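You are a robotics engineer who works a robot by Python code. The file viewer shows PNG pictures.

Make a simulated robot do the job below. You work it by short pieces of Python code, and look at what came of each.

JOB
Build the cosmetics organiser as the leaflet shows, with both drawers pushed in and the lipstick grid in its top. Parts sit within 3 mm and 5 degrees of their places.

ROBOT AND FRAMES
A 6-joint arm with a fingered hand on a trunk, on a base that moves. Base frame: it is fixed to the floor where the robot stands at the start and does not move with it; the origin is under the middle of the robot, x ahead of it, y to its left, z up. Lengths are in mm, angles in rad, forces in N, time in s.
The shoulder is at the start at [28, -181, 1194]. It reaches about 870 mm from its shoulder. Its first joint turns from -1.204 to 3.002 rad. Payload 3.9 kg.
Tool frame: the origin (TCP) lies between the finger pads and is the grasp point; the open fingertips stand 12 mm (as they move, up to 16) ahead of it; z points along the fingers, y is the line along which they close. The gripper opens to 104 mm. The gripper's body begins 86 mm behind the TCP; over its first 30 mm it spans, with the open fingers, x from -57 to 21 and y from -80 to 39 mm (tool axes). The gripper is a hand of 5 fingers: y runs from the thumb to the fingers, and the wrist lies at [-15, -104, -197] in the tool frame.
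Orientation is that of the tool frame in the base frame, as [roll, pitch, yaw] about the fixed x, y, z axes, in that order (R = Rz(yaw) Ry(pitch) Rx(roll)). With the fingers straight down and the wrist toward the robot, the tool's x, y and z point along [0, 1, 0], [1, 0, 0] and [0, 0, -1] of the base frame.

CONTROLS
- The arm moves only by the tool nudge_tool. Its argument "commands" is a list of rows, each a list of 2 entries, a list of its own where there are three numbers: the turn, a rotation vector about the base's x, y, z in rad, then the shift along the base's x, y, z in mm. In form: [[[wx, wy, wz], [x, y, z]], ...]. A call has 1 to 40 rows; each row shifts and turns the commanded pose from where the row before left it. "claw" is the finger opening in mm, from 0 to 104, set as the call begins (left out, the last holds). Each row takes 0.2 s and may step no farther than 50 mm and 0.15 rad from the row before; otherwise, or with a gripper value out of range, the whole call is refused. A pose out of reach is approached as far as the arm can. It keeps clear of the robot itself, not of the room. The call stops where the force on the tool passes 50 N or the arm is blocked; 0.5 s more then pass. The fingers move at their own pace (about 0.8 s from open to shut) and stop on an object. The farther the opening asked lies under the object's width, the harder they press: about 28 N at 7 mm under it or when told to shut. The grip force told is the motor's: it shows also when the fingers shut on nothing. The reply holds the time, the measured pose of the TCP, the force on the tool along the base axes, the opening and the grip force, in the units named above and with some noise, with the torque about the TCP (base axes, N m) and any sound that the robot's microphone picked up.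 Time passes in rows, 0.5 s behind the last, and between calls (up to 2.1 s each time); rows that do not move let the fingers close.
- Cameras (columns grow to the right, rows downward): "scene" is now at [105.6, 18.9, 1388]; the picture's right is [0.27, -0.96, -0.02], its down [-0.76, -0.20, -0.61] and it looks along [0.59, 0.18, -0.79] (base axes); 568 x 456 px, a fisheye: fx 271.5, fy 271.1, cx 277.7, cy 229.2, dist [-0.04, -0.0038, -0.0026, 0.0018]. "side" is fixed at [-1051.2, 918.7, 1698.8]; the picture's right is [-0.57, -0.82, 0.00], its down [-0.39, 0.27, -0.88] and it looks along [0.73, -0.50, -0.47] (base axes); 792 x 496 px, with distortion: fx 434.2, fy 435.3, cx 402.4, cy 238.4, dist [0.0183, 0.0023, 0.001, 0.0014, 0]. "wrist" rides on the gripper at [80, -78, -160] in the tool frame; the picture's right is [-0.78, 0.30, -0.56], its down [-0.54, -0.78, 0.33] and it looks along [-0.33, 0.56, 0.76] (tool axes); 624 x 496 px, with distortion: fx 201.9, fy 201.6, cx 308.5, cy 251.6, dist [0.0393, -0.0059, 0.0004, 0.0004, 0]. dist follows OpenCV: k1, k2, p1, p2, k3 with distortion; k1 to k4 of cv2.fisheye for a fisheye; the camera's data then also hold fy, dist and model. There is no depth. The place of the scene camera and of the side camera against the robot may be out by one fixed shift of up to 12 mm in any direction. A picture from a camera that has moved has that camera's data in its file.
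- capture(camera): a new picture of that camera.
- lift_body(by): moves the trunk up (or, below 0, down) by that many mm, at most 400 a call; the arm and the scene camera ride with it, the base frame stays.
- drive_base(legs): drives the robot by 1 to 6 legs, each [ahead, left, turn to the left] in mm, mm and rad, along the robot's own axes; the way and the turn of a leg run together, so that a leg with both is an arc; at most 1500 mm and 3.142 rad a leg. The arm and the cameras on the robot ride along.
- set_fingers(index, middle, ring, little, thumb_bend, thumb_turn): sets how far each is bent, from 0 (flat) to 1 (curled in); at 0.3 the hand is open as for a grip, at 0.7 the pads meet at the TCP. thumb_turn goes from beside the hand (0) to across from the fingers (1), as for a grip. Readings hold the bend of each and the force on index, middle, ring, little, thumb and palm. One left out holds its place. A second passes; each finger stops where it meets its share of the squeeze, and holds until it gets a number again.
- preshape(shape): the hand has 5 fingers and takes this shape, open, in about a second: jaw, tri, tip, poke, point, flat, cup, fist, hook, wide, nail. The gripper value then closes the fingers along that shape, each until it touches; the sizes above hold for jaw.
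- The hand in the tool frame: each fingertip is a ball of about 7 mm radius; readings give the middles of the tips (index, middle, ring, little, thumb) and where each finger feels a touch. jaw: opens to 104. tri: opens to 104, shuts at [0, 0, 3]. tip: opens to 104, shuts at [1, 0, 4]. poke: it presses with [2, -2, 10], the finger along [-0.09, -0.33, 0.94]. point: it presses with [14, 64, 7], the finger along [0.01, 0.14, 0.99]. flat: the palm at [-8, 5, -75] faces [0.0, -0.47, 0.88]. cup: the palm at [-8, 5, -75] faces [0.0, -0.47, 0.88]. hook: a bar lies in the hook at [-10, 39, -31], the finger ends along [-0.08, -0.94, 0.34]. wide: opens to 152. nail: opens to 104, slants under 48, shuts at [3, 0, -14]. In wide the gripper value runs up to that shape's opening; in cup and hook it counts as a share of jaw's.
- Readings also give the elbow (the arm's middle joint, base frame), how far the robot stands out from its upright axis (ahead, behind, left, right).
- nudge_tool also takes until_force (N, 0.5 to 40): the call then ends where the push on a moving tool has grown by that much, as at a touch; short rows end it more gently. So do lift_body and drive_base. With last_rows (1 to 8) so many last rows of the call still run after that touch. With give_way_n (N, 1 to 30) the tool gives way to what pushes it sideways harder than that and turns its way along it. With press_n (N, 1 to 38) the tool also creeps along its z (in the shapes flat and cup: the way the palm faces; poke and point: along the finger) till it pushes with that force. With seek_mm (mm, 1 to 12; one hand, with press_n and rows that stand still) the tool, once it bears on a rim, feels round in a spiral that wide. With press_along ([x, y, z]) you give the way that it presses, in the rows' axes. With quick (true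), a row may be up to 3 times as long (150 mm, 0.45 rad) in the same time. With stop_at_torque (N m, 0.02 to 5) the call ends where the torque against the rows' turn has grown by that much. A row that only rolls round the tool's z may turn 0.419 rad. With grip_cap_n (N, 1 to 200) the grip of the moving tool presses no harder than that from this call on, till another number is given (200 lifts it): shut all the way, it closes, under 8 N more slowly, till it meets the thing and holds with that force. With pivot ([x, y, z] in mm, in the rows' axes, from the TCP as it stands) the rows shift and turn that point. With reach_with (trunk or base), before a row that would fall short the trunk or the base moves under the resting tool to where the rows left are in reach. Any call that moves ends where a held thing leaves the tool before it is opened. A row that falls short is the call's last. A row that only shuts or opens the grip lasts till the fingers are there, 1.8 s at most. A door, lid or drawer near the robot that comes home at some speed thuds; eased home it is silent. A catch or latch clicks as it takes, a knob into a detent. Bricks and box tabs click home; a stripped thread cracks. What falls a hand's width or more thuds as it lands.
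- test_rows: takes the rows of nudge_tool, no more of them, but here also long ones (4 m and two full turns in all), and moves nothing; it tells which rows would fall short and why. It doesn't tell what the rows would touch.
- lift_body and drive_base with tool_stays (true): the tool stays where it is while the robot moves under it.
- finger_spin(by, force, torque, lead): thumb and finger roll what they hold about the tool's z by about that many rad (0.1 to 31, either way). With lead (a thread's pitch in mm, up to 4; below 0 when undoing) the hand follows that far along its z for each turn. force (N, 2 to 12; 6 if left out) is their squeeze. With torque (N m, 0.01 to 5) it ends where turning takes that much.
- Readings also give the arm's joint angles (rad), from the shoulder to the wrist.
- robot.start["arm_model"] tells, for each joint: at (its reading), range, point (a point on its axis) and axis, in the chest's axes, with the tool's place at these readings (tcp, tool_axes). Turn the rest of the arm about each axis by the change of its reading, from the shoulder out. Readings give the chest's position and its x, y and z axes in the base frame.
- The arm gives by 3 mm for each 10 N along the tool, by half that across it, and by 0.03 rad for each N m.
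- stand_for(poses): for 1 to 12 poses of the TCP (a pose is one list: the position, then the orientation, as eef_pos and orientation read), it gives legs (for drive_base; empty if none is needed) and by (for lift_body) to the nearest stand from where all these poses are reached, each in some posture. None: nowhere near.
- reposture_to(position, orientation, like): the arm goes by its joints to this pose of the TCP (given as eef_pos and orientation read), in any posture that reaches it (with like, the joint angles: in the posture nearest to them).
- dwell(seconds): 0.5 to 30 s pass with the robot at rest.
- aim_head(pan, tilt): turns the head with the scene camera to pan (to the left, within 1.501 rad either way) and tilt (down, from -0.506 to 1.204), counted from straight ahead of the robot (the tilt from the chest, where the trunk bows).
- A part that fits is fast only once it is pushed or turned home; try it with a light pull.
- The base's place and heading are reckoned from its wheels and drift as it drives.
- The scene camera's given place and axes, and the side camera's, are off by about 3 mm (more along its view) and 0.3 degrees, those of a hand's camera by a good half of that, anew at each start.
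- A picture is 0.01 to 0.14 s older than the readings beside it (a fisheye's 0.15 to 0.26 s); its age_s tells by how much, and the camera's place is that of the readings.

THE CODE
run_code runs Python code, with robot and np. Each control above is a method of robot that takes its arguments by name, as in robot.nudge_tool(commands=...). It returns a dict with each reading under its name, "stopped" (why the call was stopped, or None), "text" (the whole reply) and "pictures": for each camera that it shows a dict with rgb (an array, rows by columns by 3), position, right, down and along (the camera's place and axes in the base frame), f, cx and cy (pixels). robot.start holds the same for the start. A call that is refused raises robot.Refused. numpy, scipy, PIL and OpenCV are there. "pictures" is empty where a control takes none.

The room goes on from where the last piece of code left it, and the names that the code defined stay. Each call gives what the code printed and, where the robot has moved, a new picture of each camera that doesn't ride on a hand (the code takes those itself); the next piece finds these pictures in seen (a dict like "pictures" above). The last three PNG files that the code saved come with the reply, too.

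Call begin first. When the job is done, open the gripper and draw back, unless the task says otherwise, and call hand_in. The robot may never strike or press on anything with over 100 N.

Request:
begin()

```text
The code runs in /workdir/runs/start0.
clock: 0.0
eef_pos: [472.4, -337.2, 1064.7]
orientation: [3.141, -0.001, 1.573]
force: [-0.7, 0.2, -0.2]
moment: [-0.03, 0.01, -0.01]
finger_gap: 103.3
grasp_force: 0.1
shape: jaw
bend: [0.3, 0.3, 0.3, 0.3, 0.3, 0.97]
finger forces: [0.1, 0.0, 0.0, 0.0, 0.0, 0.0]
fingertips: [[5.7, 57.7, 3.4], [-11.7, 58.6, 3.8], [-28.2, 58.3, -0.1], [-43.2, 56.3, -19.2], [0.4, -58.7, 2.6]]
joint angles: [0.682, 0.668, 0.0, 2.199, 0.757, -2.023, 0.414]
elbow: [201.0, -386.0, 997.9]
trunk travel left (down, up): [-300.0, 157.0]
robot x, y, heading: [-1.5, -1.3, -0.007]
stands out: [549.0, 284.0, 284.0, 466.0]
chest position: [-11.2, -4.0, 1194.6]
chest axes: [[0.9977, 0.0002, -0.0675], [0.0, 1.0, 0.0032], [0.0675, -0.0032, 0.9977]]
head pan, tilt: [0.274, 0.845]
at 0 s; pictures: scene, side
```

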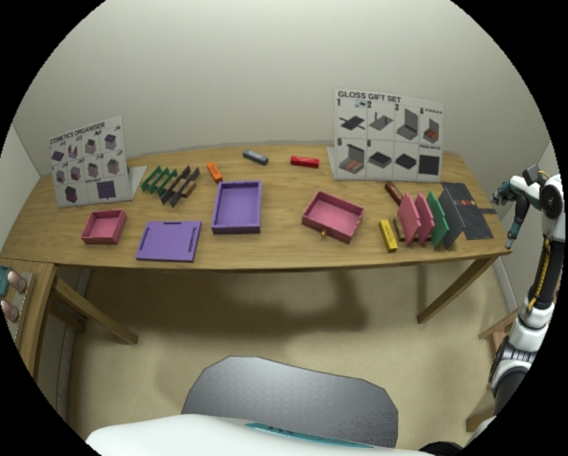

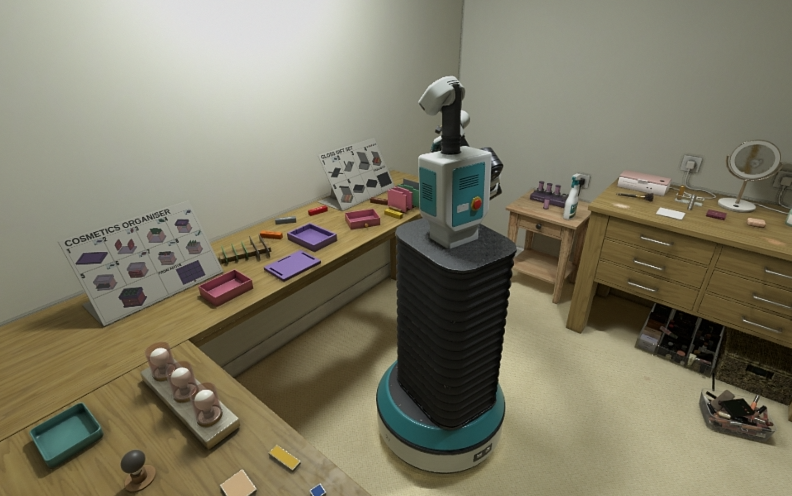

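```python
import os, json, cv2
from PIL import Image
print(os.getcwd(), os.listdir('.'))
s=robot.start
for k,v in s.items():
    if k=='pictures':
        for c,p in v.items():
            print(c,{kk:(vv if kk!='rgb' else vv.shape) for kk,vv in p.items()})
    else: print(k,v)
def save(img,name,scale=1,box=None):
    a=img
    if box is not None:
        a=a[box[1]:box[3],box[0]:box[2]]
    if scale!=1:
        a=cv2.resize(a,None,fx=scale,fy=scale,interpolation=cv2.INTER_CUBIC)
    Image.fromarray(a).save(name)
save(s['pictures']['side']['rgb'],'a.png',5,(50,190,250,340))
save(s['pictures']['scene']['rgb'],'b.png',3,(30,70,530,290))
```

```text
/workdir/runs/start0 ['now.json', '.link', '.new', '.mark', '.shown', 'printed.txt', 'pics']
stopped None
text clock: 0.0
eef_pos: [472.4, -337.2, 1064.7]
orientation: [3.141, -0.001, 1.573]
force: [-0.7, 0.2, -0.2]
moment: [-0.03, 0.01, -0.01]
finger_gap: 103.3
grasp_force: 0.1
shape: jaw
bend: [0.3, 0.3, 0.3, 0.3, 0.3, 0.97]
finger forces: [0.1, 0.0, 0.0, 0.0, 0.0, 0.0]
fingertips: [[5.7, 57.7, 3.4], [-11.7, 58.6, 3.8], [-28.2, 58.3, -0.1], [-43.2, 56.3, -19.2], [0.4, -58.7, 2.6]]
joint angles: [0.682, 0.668, 0.0, 2.199, 0.757, -2.023, 0.414]
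elbow: [201.0, -386.0, 997.9]
trunk travel left (down, up): [-300.0, 157.0]
robot x, y, heading: [-1.5, -1.3, -0.007]
stands out: [549.0, 284.0, 284.0, 466.0]
chest position: [-11.2, -4.0, 1194.6]
chest axes: [[0.9977, 0.0002, -0.0675], [0.0, 1.0, 0.0032], [0.0675, -0.0032, 0.9977]]
head pan, tilt: [0.274, 0.845]
clock 0.0
eef_pos [472.4, -337.2, 1064.7]
orientation [3.141, -0.001, 1.573]
force [-0.7, 0.2, -0.2]
moment [-0.03, 0.01, -0.01]
finger_gap 103.3
grasp_force 0.1
shape jaw
bend [0.3, 0.3, 0.3, 0.3, 0.3, 0.97]
finger forces [0.1, 0.0, 0.0, 0.0, 0.0, 0.0]
fingertips [[5.7, 57.7, 3.4], [-11.7, 58.6, 3.8], [-28.2, 58.3, -0.1], [-43.2, 56.3, -19.2], [0.4, -58.7, 2.6]]
joint angles [0.682, 0.668, 0.0, 2.199, 0.757, -2.023, 0.414]
elbow [201.0, -386.0, 997.9]
trunk travel left (down, up) [-300.0, 157.0]
robot x, y, heading [-1.5, -1.3, -0.007]
stands out [549.0, 284.0, 284.0, 466.0]
chest position [-11.2, -4.0, 1194.6]
chest axes [[0.9977, 0.0002, -0.0675], [0.0, 1.0, 0.0032], [0.0675, -0.0032, 0.9977]]
head pan, tilt [0.274, 0.845]
scene {'position': array([ 105.6,   18.9, 1388. ]), 'right': array([ 0.2695, -0.9628, -0.0213]), 'down': array([-0.763 , -0.2   , -0.6146]), 'along': array([ 0.5875,  0.1819, -0.7885]), 'f': 271.5, 'cx': 277.7, 'cy': 229.2, 'fy': 271.1, 'dist': array([-0.04  , -0.0038, -0.0026,  0.0018]), 'model': 'fisheye', 'age_s': 0.213, 'rgb': (456, 568, 3)}
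wrist {'position': array([ 394.5, -255.4, 1223.7]), 'right': array([ 0.2969, -0.7747,  0.5583]), 'down': array([-0.7742, -0.5376, -0.3343]), 'along': array([ 0.5591, -0.333 , -0.7593]), 'f': 201.9, 'cx': 308.5, 'cy': 251.6, 'fy': 201.6, 'dist': array([ 0.0393, -0.0059,  0.0004,  0.0004,  0.    ]), 'model': 'radial', 'age_s': 0.112, 'rgb': (496, 624, 3)}
side {'position': array([-1051.2,   918.7,  1698.8]), 'right': array([-0.5661, -0.8243,  0.    ]), 'down': array([-0.3881,  0.2665, -0.8822]), 'along': array([ 0.7272, -0.4995, -0.4708]), 'f': 434.2, 'cx': 402.4, 'cy': 238.4, 'fy': 435.3, 'dist': array([0.0183, 0.0023, 0.001 , 0.0014, 0.    ]), 'model': 'radial', 'age_s': 0.116, 'rgb': (496, 792, 3)}
arm_model {'at': [0.68242, 0.66811, 0.0, 2.19981, 0.75817, -2.02266, 0.41312], 'range': [[-1.15192, 2.96706], [-0.40143, 2.56563], [0.0, 0.0], [0.03491, 2.51327], [-2.86234, 2.86234], [-2.00713, 2.00713], [-3.00197, 3.00197]], 'point': [[38.4, -107.8, 1.3], [38.4, -177.5, 1.6], [87.6, -239.2, -58.7], [225.6, -383.2, -180.3], [283.7, -362.5, -99.7], [371.6, -343.3, 95.7], [407.7, -343.5, 54.2]], 'axis': [[-0.0002, -1.0, 0.0032], [-0.7752, -0.0018, -0.6317], [0.0, 0.0, 0.0], [-0.3915, -0.7833, 0.4828], [0.3352, 0.3672, 0.8677], [0.305, -0.9136, 0.2688], [0.6556, -0.0033, -0.7551]], 'slides': [False, False, False, False, False, False, False], 'tcp': [489.4, -329.2, -93.9], 'tool_axes': [[-0.002, 1.0, -0.0062], [0.9976, 0.0024, 0.0692], [0.0692, -0.006, -0.9976]]}
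at 0 s; pictures: a.png, b.png
```

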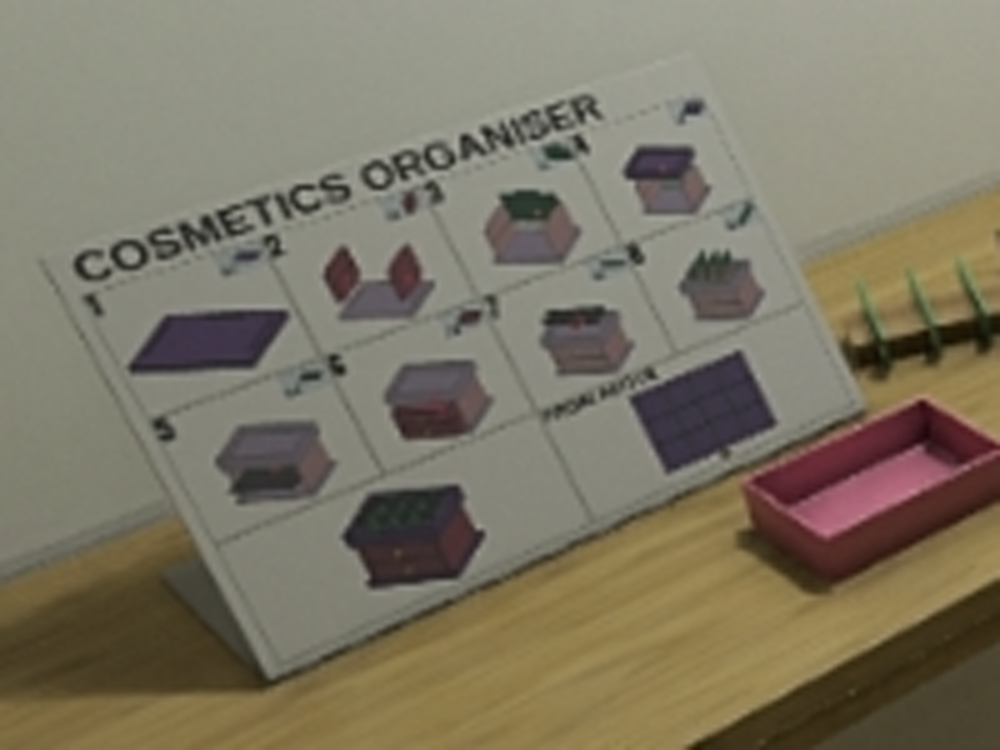

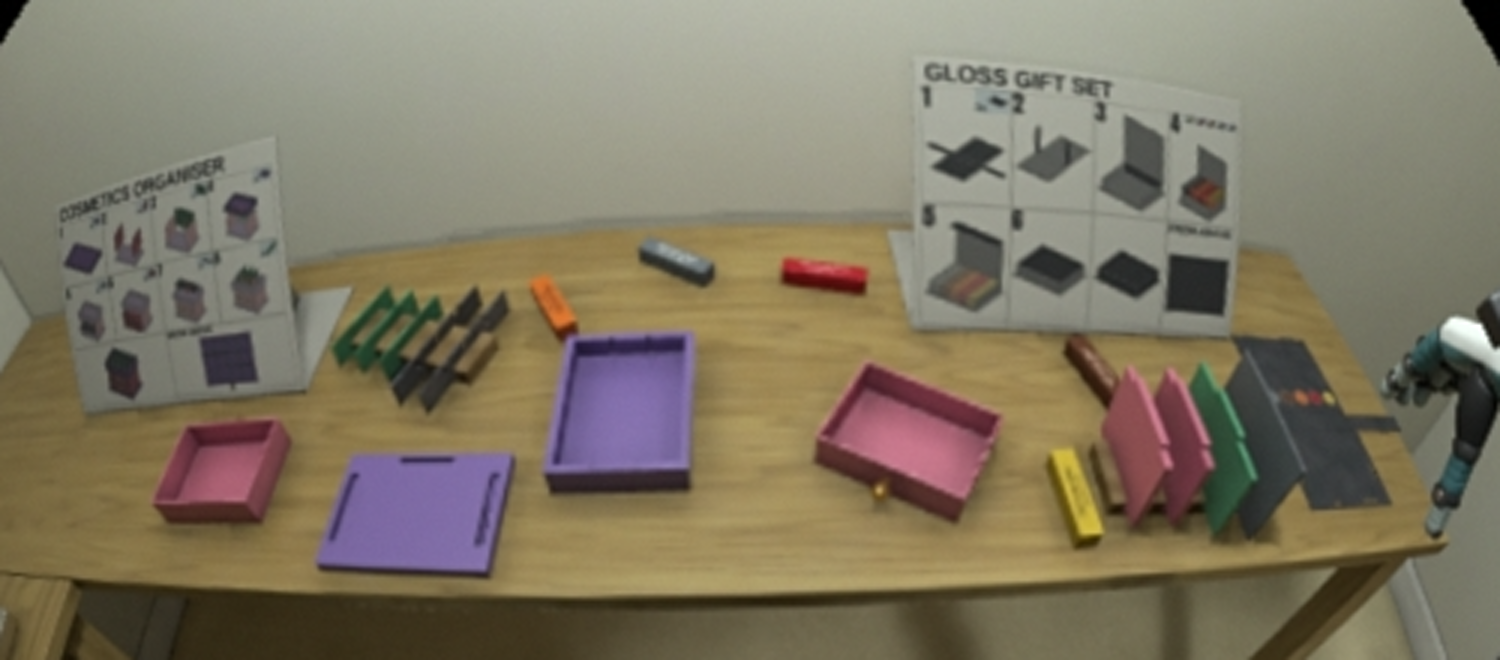

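```python
from scipy.spatial.transform import Rotation as Rot
from scipy.optimize import least_squares
np.set_printoptions(precision=2,suppress=True,linewidth=150)
def camR(p):
    R=np.array([p['right'],p['down'],p['along']],float)
    u,_,vt=np.linalg.svd(R); return u@vt
def proj(p,P):
    P=np.atleast_2d(np.array(P,float)); c=(P-p['position'])@camR(p).T
    d=p['dist']
    if p['model']=='fisheye':
        r=np.hypot(c[:,0],c[:,1]); th=np.arctan2(r,c[:,2])
        td=th*(1+d[0]*th**2+d[1]*th**4+d[2]*th**6+d[3]*th**8)
        k=td/np.maximum(r,1e-9); x=c[:,0]*k; y=c[:,1]*k
    else:
        z=np.maximum(c[:,2],1e-3)
        a=c[:,0]/z; b=c[:,1]/z; r2=np.minimum(a*a+b*b,6)
        k=1+d[0]*r2+d[1]*r2**2+d[4]*r2**3
        x=a*k+2*d[2]*a*b+d[3]*(r2+2*a*a); y=b*k+d[2]*(r2+2*b*b)+2*d[3]*a*b
    return np.c_[p['f']*x+p['cx'],p['fy']*y+p['cy']]
def ray(p,uv):
    uv=np.atleast_2d(np.array(uv,float)); d=p['dist']
    x=(uv[:,0]-p['cx'])/p['f']; y=(uv[:,1]-p['cy'])/p['fy']
    if p['model']=='fisheye':
        td=np.hypot(x,y); th=td.copy()
        for i in range(30): th=td/(1+d[0]*th**2+d[1]*th**4+d[2]*th**6+d[3]*th**8)
        k=np.sin(th)/np.maximum(td,1e-9); c=np.c_[x*k,y*k,np.cos(th)]
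    else:
        a=x.copy(); b=y.copy()
        for i in range(40):
            r2=a*a+b*b; k=1+d[0]*r2+d[1]*r2**2+d[4]*r2**3
            a,b=(x-2*d[2]*a*b-d[3]*(r2+2*a*a))/k,(y-d[2]*(r2+2*b*b)-2*d[3]*a*b)/k
        c=np.c_[a,b,np.ones_like(a)]; c/=np.linalg.norm(c,axis=1)[:,None]
    return c@camR(p)
def onz(p,uv,z):
    r=ray(p,uv); t=(z-p['position'][2])/r[:,2]
    return p['position']+r*t[:,None]
def tri(obs):
    A=np.zeros((3,3)); b=np.zeros(3)
    for p,uv in obs:
        r=ray(p,uv)[0]; M=np.eye(3)-np.outer(r,r); A+=M; b+=M@p['position']
    X=np.linalg.solve(A,b)
    return X,[float(np.round(np.linalg.norm(proj(p,X)[0]-np.array(uv)),2)) for p,uv in obs]
def warp(p,O,U,V,w,h,res):
    jj,ii=np.meshgrid(np.arange(w),np.arange(h))
    P=np.array(O,float)+res*(jj.reshape(-1,1)*np.array(U,float)+ii.reshape(-1,1)*np.array(V,float))
    uv=proj(p,P).astype(np.float32)
    return cv2.remap(p['rgb'],uv[:,0].reshape(h,w),uv[:,1].reshape(h,w),cv2.INTER_CUBIC)
def ortho(p,z,x0,x1,y0,y1,res=1.0,grid=50):
    # top view: up=+x, left=+y
    w=int((y1-y0)/res); h=int((x1-x0)/res)
    im=warp(p,[x1,y1,z],[0,-1,0],[-1,0,0],w,h,res).copy()
    if grid:
        ov=im.copy()
        for x in np.arange(np.ceil(x0/grid)*grid,x1,grid):
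            i=int(round((x1-x)/res)); cv2.line(ov,(0,i),(w,i),(0,255,255),1); cv2.putText(im,str(int(x)),(2,i-2),0,0.4,(255,255,255),1);cv2.putText(ov,str(int(x)),(2,i-2),0,0.4,(255,255,255),1)
        for y in np.arange(np.ceil(y0/grid)*grid,y1,grid):
            j=int(round((y1-y)/res)); cv2.line(ov,(j,0),(j,h),(0,255,255),1); cv2.putText(im,str(int(y)),(j+2,12),0,0.4,(255,255,255),1);cv2.putText(ov,str(int(y)),(j+2,12),0,0.4,(255,255,255),1)
        im=cv2.addWeighted(im,0.75,ov,0.25,0)
    return im
def zoom(p,box,sc,name=None,step=20,gamma=1.0):
    img=p['rgb'] if isinstance(p,dict) else p
    a=img[box[1]:box[3],box[0]:box[2]]
    if gamma!=1: a=(255*(a/255.)**gamma).astype(np.uint8)
    a=cv2.resize(a,None,fx=sc,fy=sc,interpolation=cv2.INTER_CUBIC).copy()
    if step:
        for u in range(-(-box[0]//step)*step,box[2],step):
            j=int((u-box[0]+0.5)*sc); cv2.line(a,(j,0),(j,8),(255,255,0),1); cv2.putText(a,str(u),(j-10,20),0,0.4,(255,255,0),1)
        for v in range(-(-box[1]//step)*step,box[3],step):
            i=int((v-box[1]+0.5)*sc); cv2.line(a,(0,i),(8,i),(255,255,0),1); cv2.putText(a,str(v),(10,i+4),0,0.4,(255,255,0),1)
    if name: Image.fromarray(a).save(name)
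    return a
S0=s['pictures']['scene']; D0=s['pictures']['side']; W0=s['pictures']['wrist']
zoom(D0,(190,170,430,320),6,'a.png'); zoom(S0,(70,140,290,280),6,'b.png'); save(W0['rgb'],'c.png',2)
```

```text
at 0 s; pictures: a.png, b.png, c.png
```

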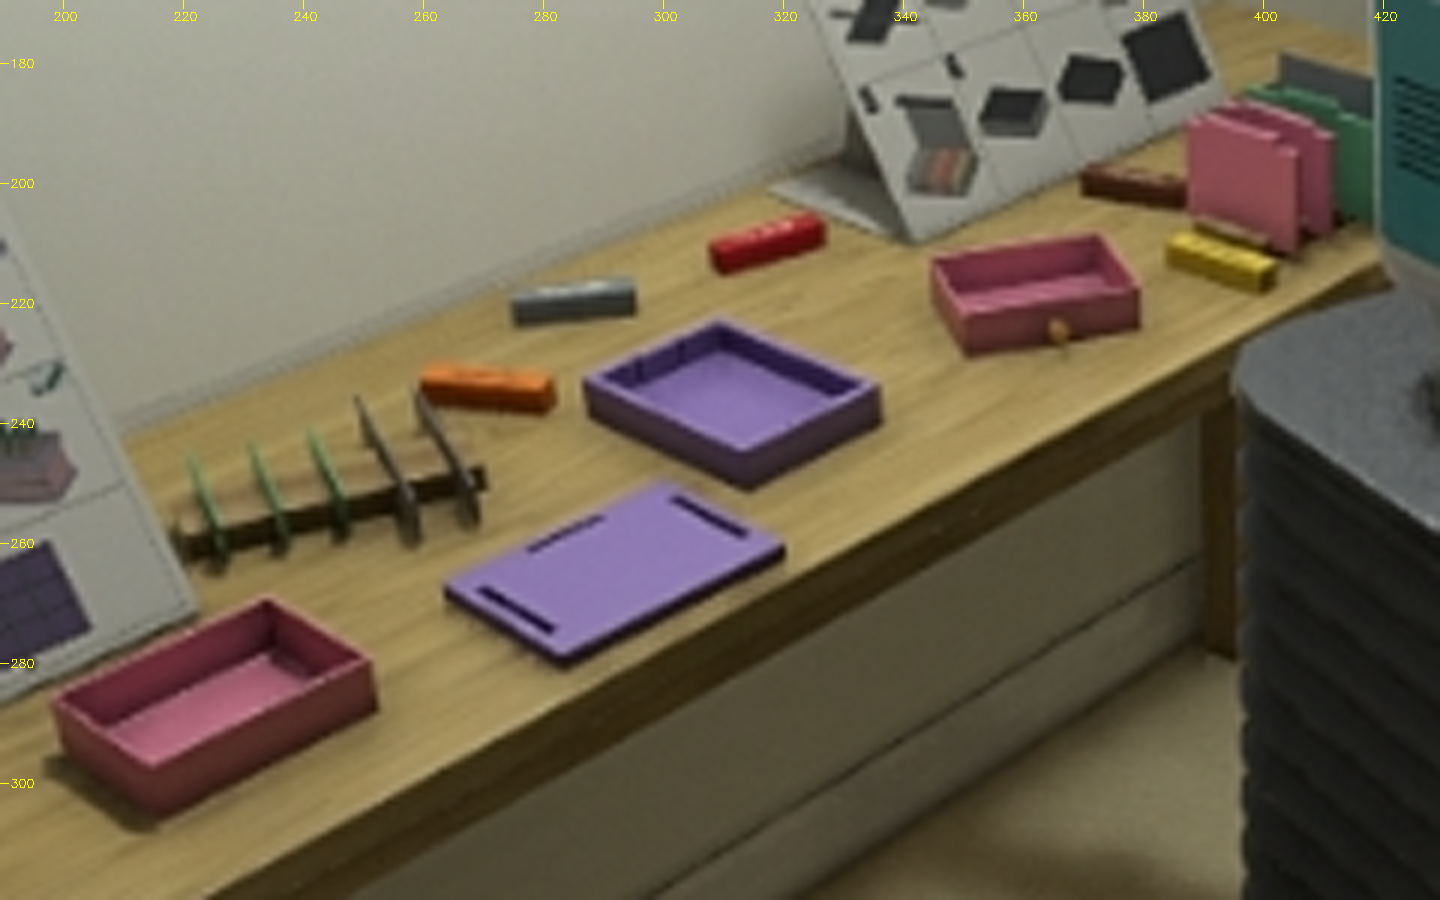

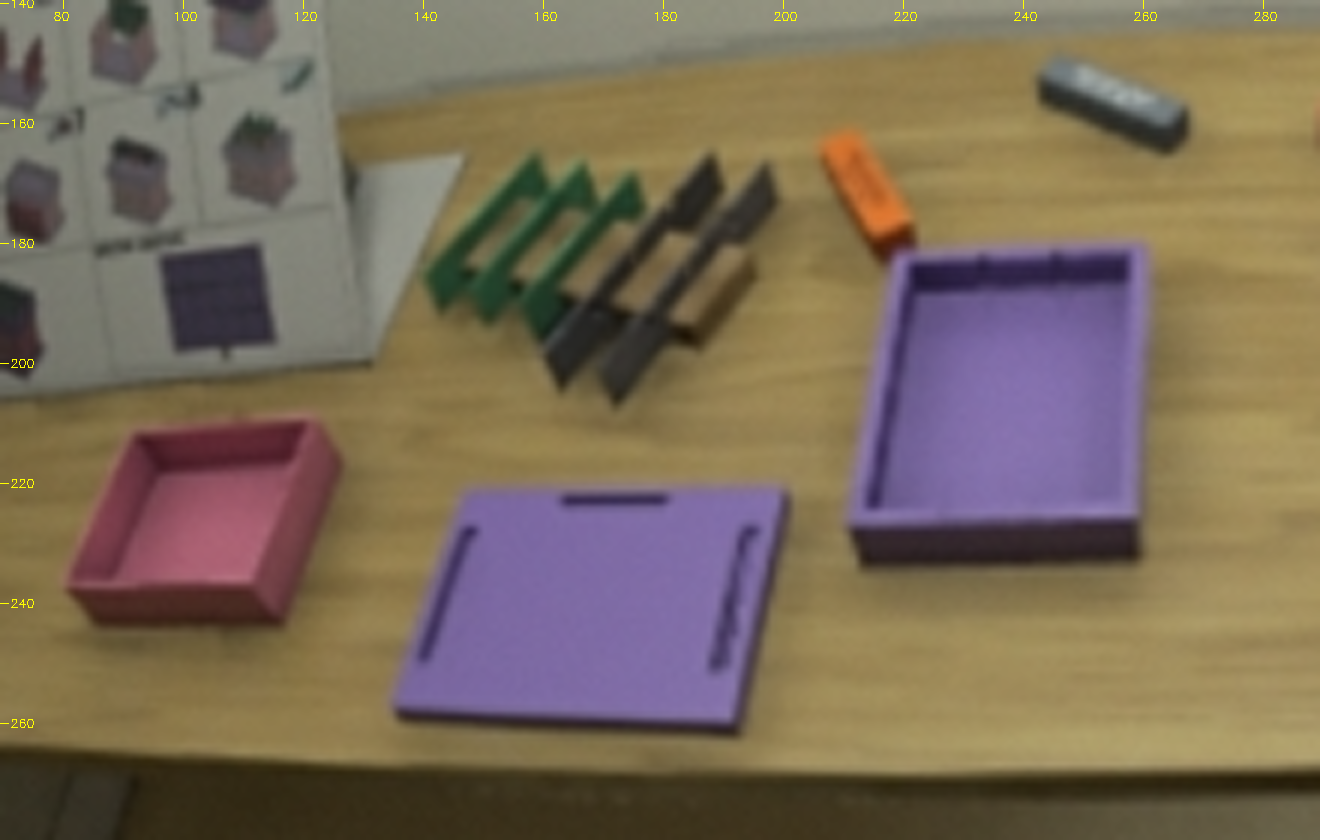

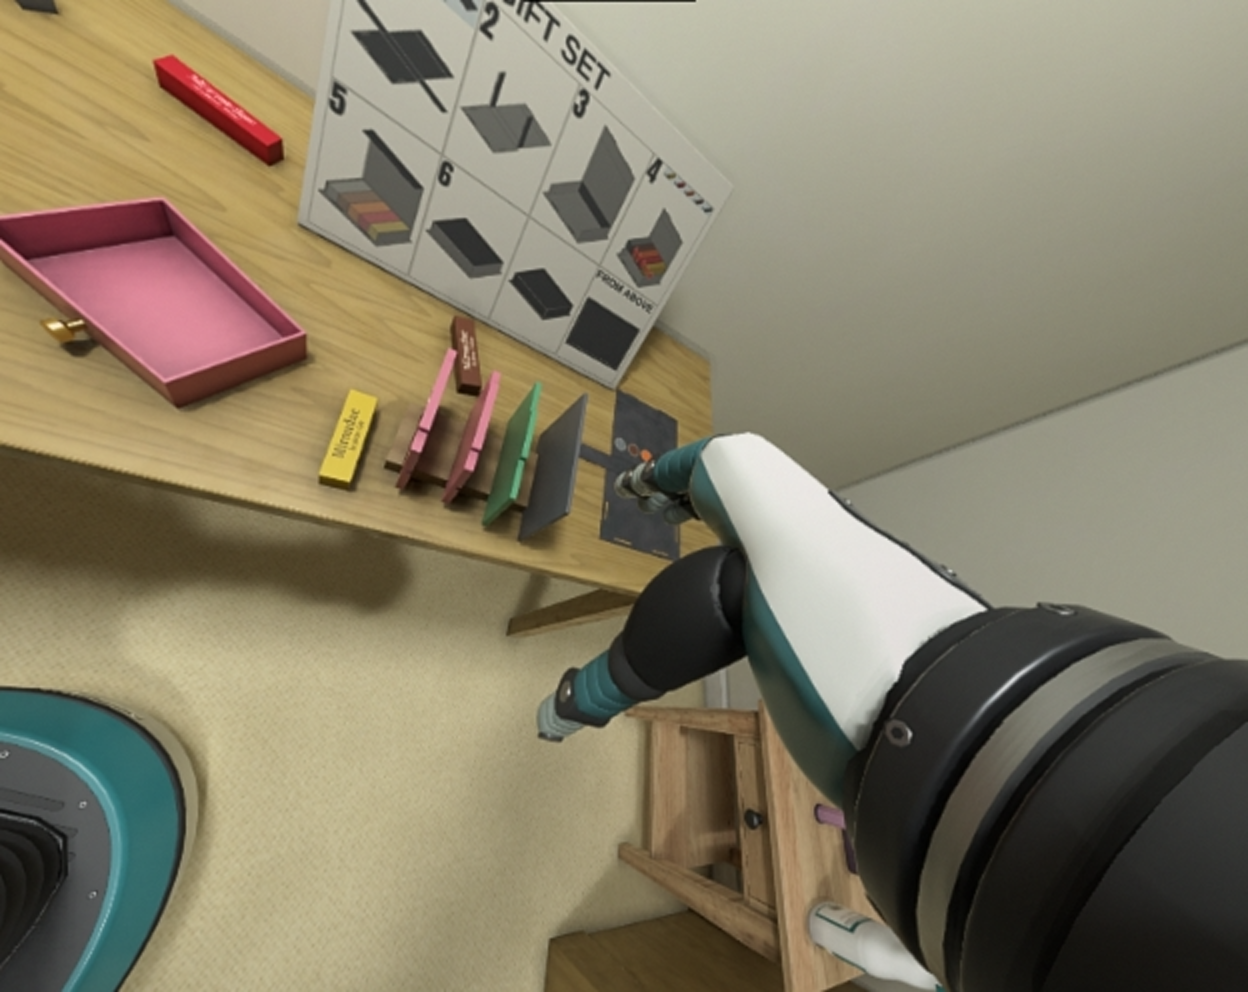

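```python
def Z(box,sc,x,y): return (box[0]+x/sc-0.5, box[1]+y/sc-0.5)
a=lambda x,y:Z((190,170),6,x,y); b=lambda x,y:Z((70,140),6,x,y)
for n,pa,pb in [('base NL',(562,657),(394,708)),('base NR',(785,545),(740,724)),('base FR',(663,483),(790,487)),('base FL',(445,588),(465,490)),
  ('tray NL',(748,456),(848,525)),('tray NR',(881,388),(1139,519)),('tray FR',(718,321),(1150,244)),('tray FL',(583,378),(893,251)),
  ('tray NL bot',(749,490),(860,568)),('leaf R',(198,610),(372,363)),('dr NL',(150,768),(66,587)),('dr NR',(374,660),(254,587))]:
    print(n,*tri([(D0,a(*pa)),(S0,b(*pb))]))
```

```text
base NL [335.18 516.12 799.82] [1.74, 2.26]
base NR [383.82 341.11 796.33] [1.31, 1.98]
base FR [512.07 375.54 797.26] [1.68, 2.38]
base FL [460.65 549.37 800.87] [2.41, 2.98]
tray NL [482.32 323.97 817.48] [2.11, 3.2]
tray NR [524.52 197.81 813.77] [1.51, 2.45]
tray FR [699.94 249.75 814.28] [1.7, 2.46]
tray FL [653.57 376.83 822.96] [2.13, 2.89]
tray NL bot [481.57 324.85 788.89] [1.57, 2.33]
leaf R [537.61 685.67 791.37] [1.84, 1.97]
dr NL [320.07 761.51 826.04] [2.06, 2.08]
dr NR [359.89 622.08 825.01] [1.98, 2.33]
at 0 s; pictures: none, as the robot has not moved
```

```python
Image.fromarray(ortho(S0,790,150,1100,-700,1100,res=1.3,grid=100)).save('a.png')
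Image.fromarray(ortho(D0,790,-700,1100,-700,1400,res=2,grid=100)).save('b.png')
```

```text
at 0 s; pictures: a.png, b.png
```

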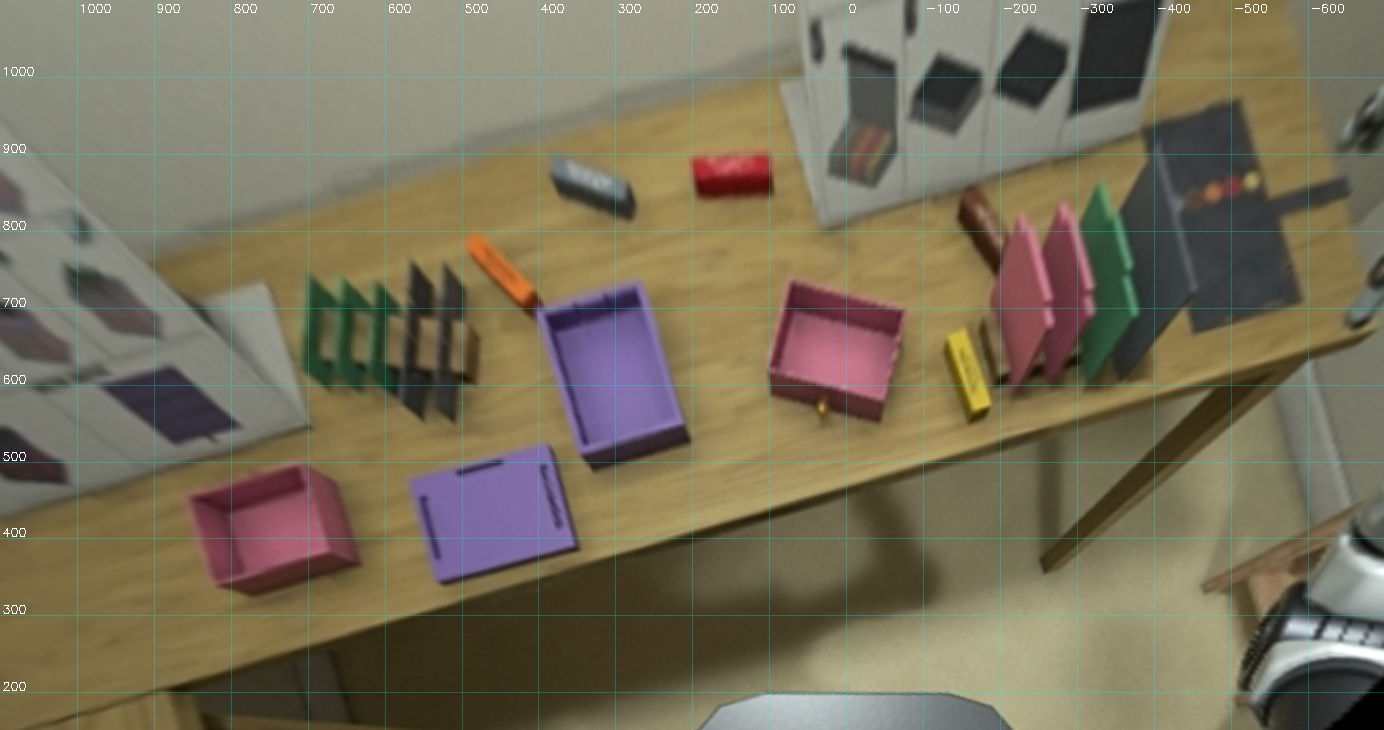

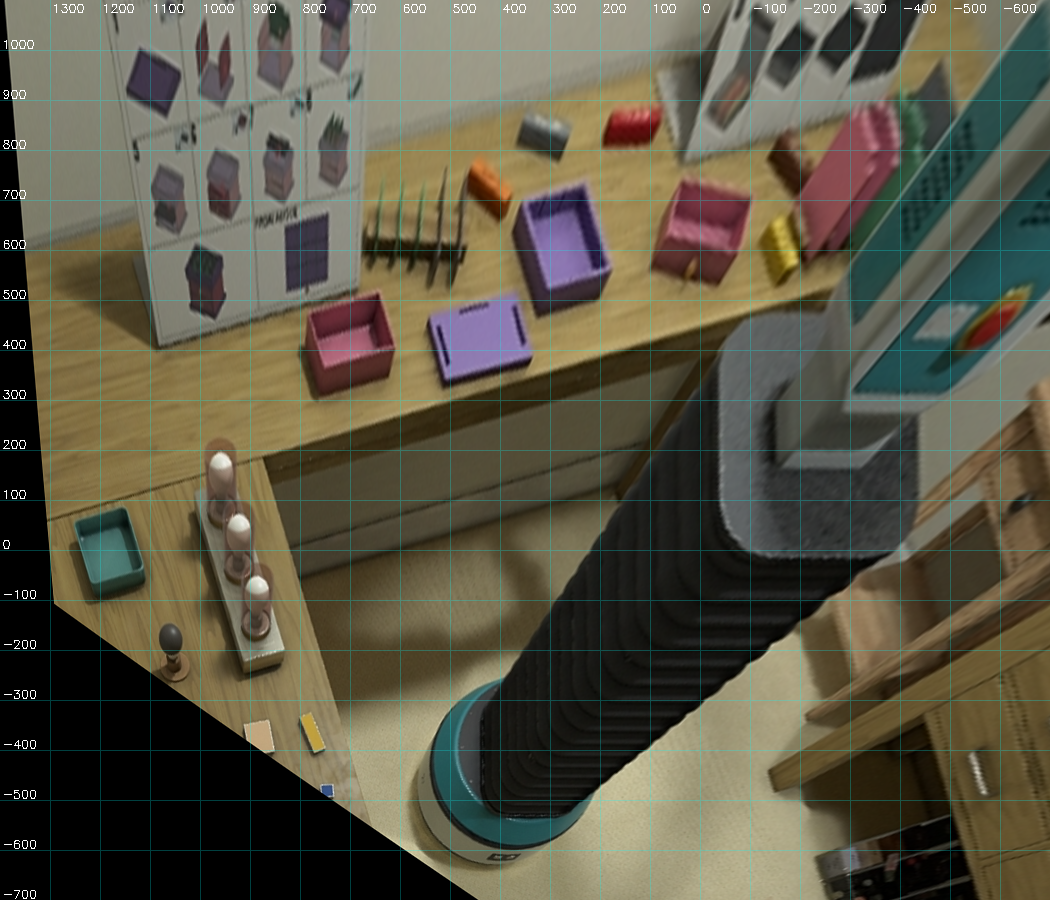

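```python
ST={}
def rec(r,show=True):
    global LAST
    LAST=r
    if show: brief(r)
    return r
def brief(r):
    print('t',r.get('clock'),'pos',r['eef_pos'],'ori',r['orientation'],'F',r['force'],'gap',r['finger_gap'],'gf',r['grasp_force'],'stop',r['stopped'])
r=rec(robot.drive_base(legs=[[0,0,0.287],[-20,350,0]]))
print(r['text'])
r=rec(robot.aim_head(pan=0.45,tilt=0.6))
p=robot.capture(camera='scene'); print(p.keys(), p['pictures'].keys())
S1=p['pictures']['scene']
save(S1['rgb'],'a.png',2.5)
```

```text
t 3.9 pos [432.8, 141.9, 1064.3] ori [3.141, -0.001, 1.864] F [0.4, -0.1, -0.3] gap 103.3 gf 0.0 stop None
clock: 3.9
eef_pos: [432.8, 141.9, 1064.3]
orientation: [3.141, -0.001, 1.864]
force: [0.4, -0.1, -0.3]
moment: [-0.01, -0.02, 0.0]
finger_gap: 103.3
grasp_force: 0.0
shape: jaw
bend: [0.3, 0.3, 0.3, 0.3, 0.3, 0.97]
finger forces: [0.0, 0.0, 0.0, 0.1, 0.0, 0.1]
fingertips: [[5.7, 57.7, 3.4], [-11.7, 58.6, 3.8], [-28.2, 58.3, -0.1], [-43.2, 56.3, -19.2], [0.4, -58.7, 2.6]]
joint angles: [0.682, 0.668, 0.0, 2.199, 0.761, -2.023, 0.415]
elbow: [189.1, 15.7, 998.1]
trunk travel left (down, up): [-300.0, 157.0]
robot x, y, heading: [-116.3, 327.7, 0.287]
stands out: [549.0, 302.0, 284.0, 466.0]
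chest position: [-125.4, 322.2, 1195.3]
chest axes: [[0.9559, 0.2858, -0.0674], [-0.2862, 0.9582, 0.0034], [0.0656, 0.0161, 0.9977]]
head pan, tilt: [0.274, 0.845]
t 5.1 pos [432.7, 142.1, 1064.3] ori [3.141, -0.001, 1.864] F [-0.2, 0.2, 0.2] gap 103.3 gf 0.0 stop None
dict_keys(['stopped', 'text', 'taken', 'pictures']) dict_keys(['scene'])
at 5 s; pictures: scene, side, a.png
```

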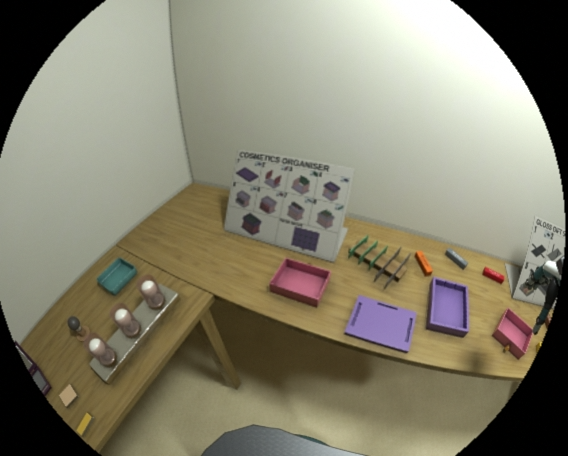

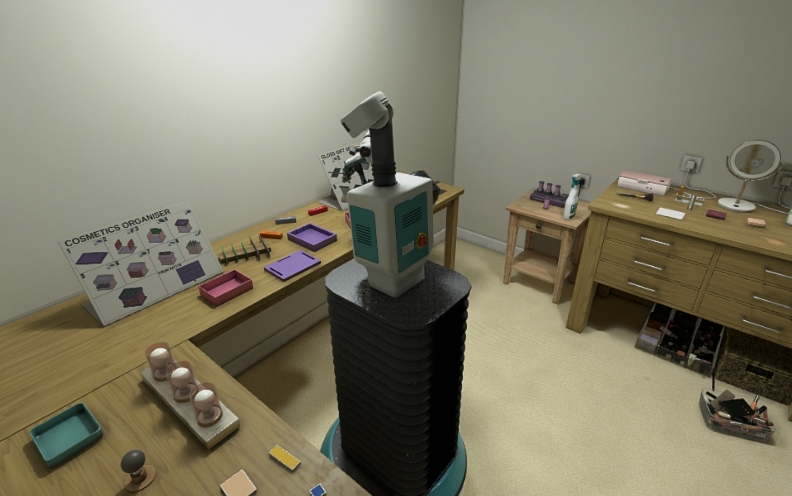

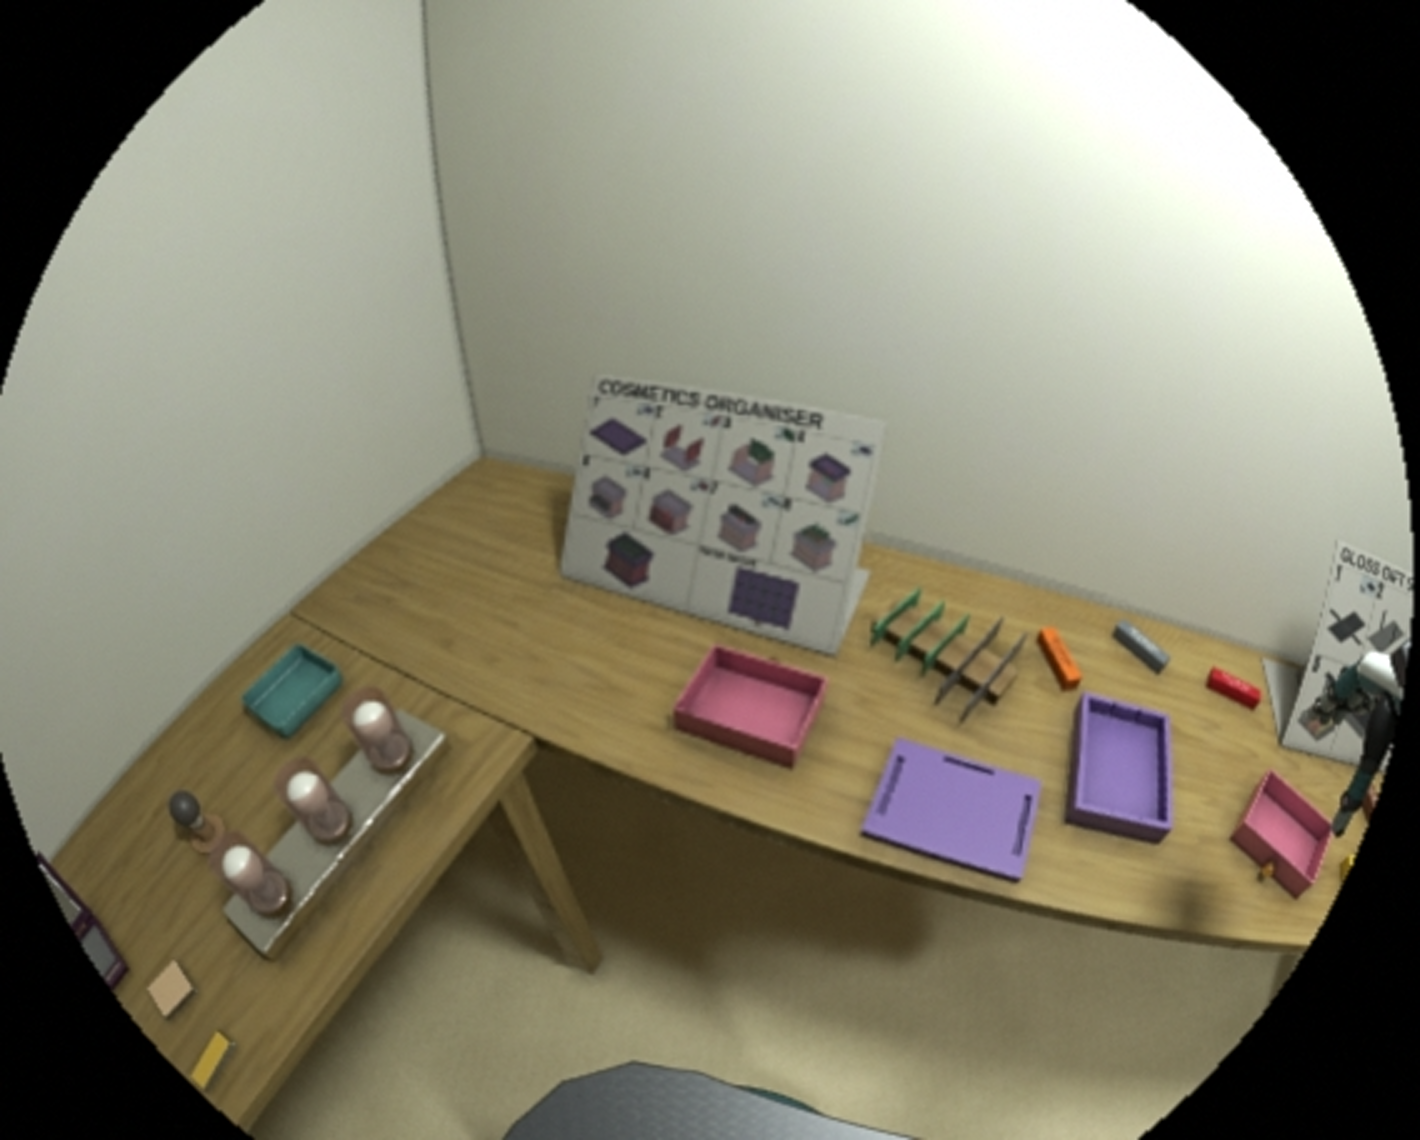

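```python
TH=0.287
RT=Rot.from_euler('z',TH).as_matrix()   # table axes in base frame
def toT(v): return RT.T@np.array(v,float)
def toB(v): return RT@np.array(v,float)
def picT(p):
    q=dict(p)
    for k in ['position','right','down','along']: q[k]=toT(p[k])
    return q
def pose(r=None):
    r=r or LAST
    return toT(r['eef_pos']), RT.T@Rot.from_euler('xyz',r['orientation']).as_matrix()
PICS={}
def cap(cam='wrist',name=None):
    q=picT(robot.capture(camera=cam)['pictures'][cam])
    q['tool']=pose(); q['tips']=np.array(LAST['fingertips']); q['base']=LAST['robot x, y, heading']
    if name: PICS[name]=q
    return q
AM=s['arm_model']
def fk(q,full=False):
    R=np.eye(3); t=np.zeros(3); pts=[]
    for i in range(7):
        p=np.array(AM['point'][i]); ax=np.array(AM['axis'][i]); pts.append(R@p+t)
        if i==2: continue
        Ri=Rot.from_rotvec(ax/np.linalg.norm(ax)*(q[i]-AM['at'][i])).as_matrix()
        t=R@(p-Ri@p)+t; R=R@Ri
    P=R@np.array(AM['tcp'])+t; Rt=R@np.array(AM['tool_axes']).T
    return (P,Rt,pts) if full else (P,Rt)
def chest(r=None):
    r=r or LAST
    return toT(r['chest position']), RT.T@np.array(r['chest axes']).T
IDX=[0,1,3,4,5,6]; LO=np.array([AM['range'][i][0] for i in IDX]); HI=np.array([AM['range'][i][1] for i in IDX])
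def ik(P,R,q0=None,ch=None):
    c,Rc=ch or chest(); Pc=Rc.T@(np.array(P,float)-c); Rr=Rc.T@R
    q0=np.array(LAST['joint angles'] if q0 is None else q0,float)
    def f(x):
        q=np.zeros(7); q[IDX]=x; p,r=fk(q)
        return np.r_[p-Pc,300*Rot.from_matrix(r@Rr.T).as_rotvec()]
    o=least_squares(f,np.clip(q0[IDX],LO+1e-3,HI-1e-3),bounds=(LO,HI),max_nfev=60)
    q=np.zeros(7); q[IDX]=o.x
    return q,float(np.linalg.norm(o.fun)),float(min((o.x-LO).min(),(HI-o.x).min()))
def links(q,ch=None):
    c,Rc=ch or chest(); P,R,pts=fk(q,True); return np.array([c+Rc@p for p in pts+[P]])
R0=np.array([[0,1,0],[1,0,0],[0,0,-1.]]).T
def Rz(a): return Rot.from_euler('z',a,degrees=True).as_matrix()
def Ry(a): return Rot.from_euler('y',a,degrees=True).as_matrix()
def Rx(a): return Rot.from_euler('x',a,degrees=True).as_matrix()
def brief(r):
    P,R=pose(r); e=Rot.from_matrix(R@R0.T).as_euler('xyz',degrees=True)
    print('t',r.get('clock'),'P',P.round(1),'rpy',e.round(1),'F',toT(r['force']).round(1),'M',toT(r['moment']).round(2),'gap',r['finger_gap'],'gf',r['grasp_force'],'q',np.array(r['joint angles'])[IDX],'stop',r['stopped'])
    for k in r:
        if 'sound' in k or 'heard' in k or 'touch' in k: print('  ',k,r[k])
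def rows_to(P,R,P0=None,R_0=None,step=30,astep=0.1):
    if P0 is None: P0,R_0=pose()
    d=np.array(P,float)-P0; w=Rot.from_matrix(R@R_0.T).as_rotvec()
    n=int(max(1,np.ceil(np.linalg.norm(d)/step),np.ceil(np.linalg.norm(w)/astep)))
    return [[(toB(w)/n).tolist(),(toB(d)/n).tolist()] for i in range(n)]
def test(P,R):
    t=robot.test_rows(commands=rows_to(P,R,step=50,astep=.15)); print(t['text']); return t
brief(LAST)
print(links(LAST['joint angles']), chest())
D0t=picT(D0); S0t=picT(S0); S1t=picT(S1)
Image.fromarray(ortho(S1t,790,350,1100,-200,1100,res=1.0,grid=100)).save('a.png')
for P,yaw,pit in [([480,560,980],45,-20),([480,560,1000],60,-30),([480,600,1000],45,0),([500,620,1000],60,-20)]:
    R=Rz(yaw)@Ry(pit)@R0
    q,e,m=ik(P,R); print(P,yaw,pit,q[IDX],e,m,'cam',np.array(P)+R@[80,-78,-160],R@[-.33,.56,.76])
```

```text
t 5.1 P [ 455.2   13.8 1064.3] rpy [ 0.1 -0.   0.4] F [-0.1  0.2  0.2] M [-0.02 -0.03  0.02] gap 103.3 gf 0.0 q [ 0.68  0.67  2.2   0.76 -2.02  0.41] stop None
[[   9.74  237.04 1193.66]
 [   9.99  167.33 1193.74]
 [  55.31  105.98 1130.12]
 [ 185.48  -37.17  999.22]
 [ 248.74  -16.56 1075.84]
 [ 349.43    2.28 1265.  ]
 [ 382.66    2.36 1221.17]
 [ 454.19   17.51 1067.98]] (array([ -29.01,  344.71, 1195.3 ]), array([[ 1.  , -0.  ,  0.07],
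       [ 0.  ,  1.  , -0.  ],
       [-0.07,  0.  ,  1.  ]]))
[480, 560, 980] 45 -20 [ 0.69 -0.4   1.61  0.56 -1.55 -0.58] 170.01715128061696 5.551115123125783e-17 cam [ 332.91  526.05 1103.67] [ 0.79  0.32 -0.52]
[480, 560, 1000] 60 -30 [ 0.67 -0.4   1.65  0.76 -1.55 -0.75] 126.61012834703845 5.551115123125783e-17 cam [ 336.94  472.22 1099.56] [ 0.72  0.58 -0.38]
[480, 600, 1000] 45 0 [ 1.65 -0.4   0.03  0.65 -1.23 -0.56] 197.8427266838726 6.938893903907228e-18 cam [ 368.28  601.41 1160.  ] [ 0.63  0.16 -0.76]
[500, 620, 1000] 60 -20 [ 1.03 -0.4   1.04  0.74 -1.44 -0.76] 165.81771882328232 5.551115123125783e-17 cam [ 366.71  549.13 1123.67] [ 0.68  0.52 -0.52]
at 5 s; pictures: a.png
```

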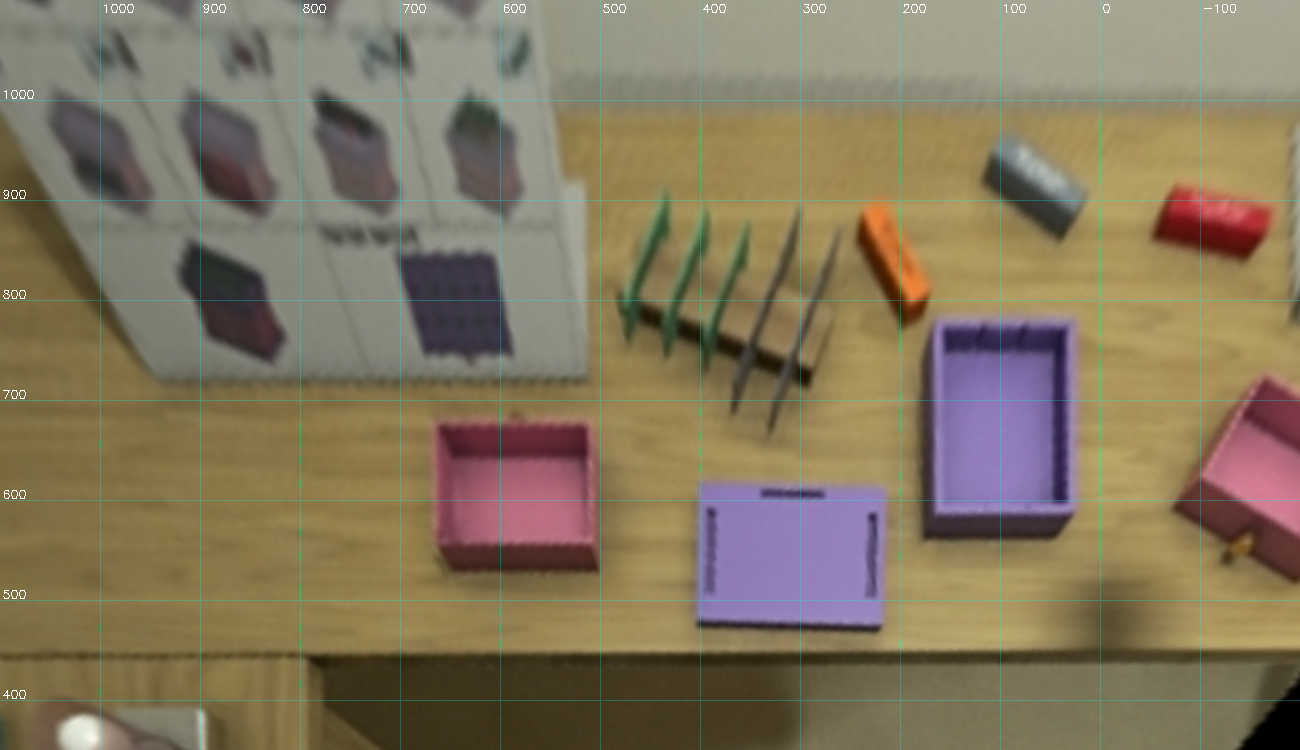

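```python
def basepose(r=None):
    r=r or LAST; b=r['robot x, y, heading']; p=toT([b[0],b[1],0]); return p[0],p[1],np.degrees(b[2]-TH)
def chest_at(u,v,h,dz=0):
    u0,v0,h0=basepose(); c,Rc=chest()
    M=Rz(h-h0); return M@(c-[u0,v0,0])+[u,v,dz], M@Rc
print(basepose())
CAMP=np.array([80,-78,-160.]); CAMA=np.array([-.33,.56,.76])
for st in [(0,440,45),(40,440,45),(40,440,60)]:
  ch=chest_at(*st); print(st)
  for P,yaw,pit in [([600,600,960],45,-20),([600,600,960],30,-30),([620,700,960],45,-30),([620,800,960],45,-30),([600,620,900],30,-40)]:
    R=Rz(yaw)@Ry(pit)@R0
    q,e,m=ik(P,R,ch=ch); print(P,yaw,pit,q[IDX],round(e,1),round(m,2),'cam',np.array(P)+R@CAMP,R@CAMA, 'elbow',links(q,ch)[3])
```

```text
(np.float64(-18.807263081577954), np.float64(347.1220777412182), np.float64(0.0))
(0, 440, 45)
[600, 600, 960] 45 -20 [ 0.3   0.47  2.13  0.34 -1.34  0.25] 0.0 0.38 cam [ 452.91  566.05 1083.67] [ 0.79  0.32 -0.52] elbow [323.11 297.91 913.78]
[600, 600, 960] 30 -30 [ 0.24  0.21  2.14 -0.14 -1.19  0.33] 0.0 0.37 cam [ 432.22  595.51 1059.56] [ 0.91  0.15 -0.38] elbow [256.12 346.28 879.9 ]
[620, 700, 960] 45 -30 [ 0.46  0.11  1.89  0.09 -1.11  0.04] 0.0 0.51 cam [ 459.1   652.23 1059.56] [ 0.84  0.38 -0.38] elbow [282.1  416.57 901.51]
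[620, 800, 960] 45 -30 [ 0.65 -0.11  1.57 -0.12 -0.99  0.  ] 0.0 0.29 cam [ 459.1   752.23 1059.56] [ 0.84  0.38 -0.38] elbow [266.   506.04 935.78]
[600, 620, 900] 30 -40 [ 0.09  0.1   1.96 -0.36 -0.7   0.44] 0.0 0.5 cam [419.19 607.98 972.43] [ 0.96  0.17 -0.22] elbow [197.14 337.43 865.13]
(40, 440, 45)
[600, 600, 960] 45 -20 [ 0.25  0.37  2.26  0.25 -1.42  0.24] 0.0 0.26 cam [ 452.91  566.05 1083.67] [ 0.79  0.32 -0.52] elbow [333.77 309.72 896.22]
[600, 600, 960] 30 -30 [ 0.19  0.06  2.24 -0.22 -1.23  0.24] 0.0 0.27 cam [ 432.22  595.51 1059.56] [ 0.91  0.15 -0.38] elbow [251.83 369.05 869.64]
[620, 700, 960] 45 -30 [ 0.4   0.    2.   -0.   -1.16  0.  ] 0.0 0.41 cam [ 459.1   652.23 1059.56] [ 0.84  0.38 -0.38] elbow [284.52 428.85 890.59]
[620, 800, 960] 45 -30 [ 0.58 -0.21  1.68 -0.2  -1.03 -0.03] 0.0 0.19 cam [ 459.1   752.23 1059.56] [ 0.84  0.38 -0.38] elbow [267.63 513.87 926.54]
[600, 620, 900] 30 -40 [ 0.02 -0.03  2.06 -0.41 -0.71  0.35] 0.0 0.37 cam [419.19 607.98 972.43] [ 0.96  0.17 -0.22] elbow [190.6  350.04 861.82]
(40, 440, 60)
[600, 600, 960] 45 -20 [-0.29  1.18  2.35  0.13 -1.15  1.21] 43.0 0.17 cam [ 452.91  566.05 1083.67] [ 0.79  0.32 -0.52] elbow [ 467.94  209.51 1064.96]
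[600, 600, 960] 30 -30 [-0.42  1.12  2.37 -0.24 -1.25  1.48] 6.9 0.14 cam [ 432.22  595.51 1059.56] [ 0.91  0.15 -0.38] elbow [ 448.29  191.55 1052.1 ]
[620, 700, 960] 45 -30 [ 0.07  0.62  2.17  0.04 -1.08  0.65] 0.0 0.35 cam [ 459.1   652.23 1059.56] [ 0.84  0.38 -0.38] elbow [392.47 306.65 924.42]
[620, 800, 960] 45 -30 [ 0.41  0.19  1.89 -0.12 -1.11  0.3 ] 0.0 0.59 cam [ 459.1   752.23 1059.56] [ 0.84  0.38 -0.38] elbow [334.06 463.19 898.23]
[600, 620, 900] 30 -40 [-0.31  0.54  2.13 -0.66 -0.87  1.22] 0.0 0.38 cam [419.19 607.98 972.43] [ 0.96  0.17 -0.22] elbow [320.5  223.49 919.31]
at 5 s; pictures: none, as the robot has not moved
```

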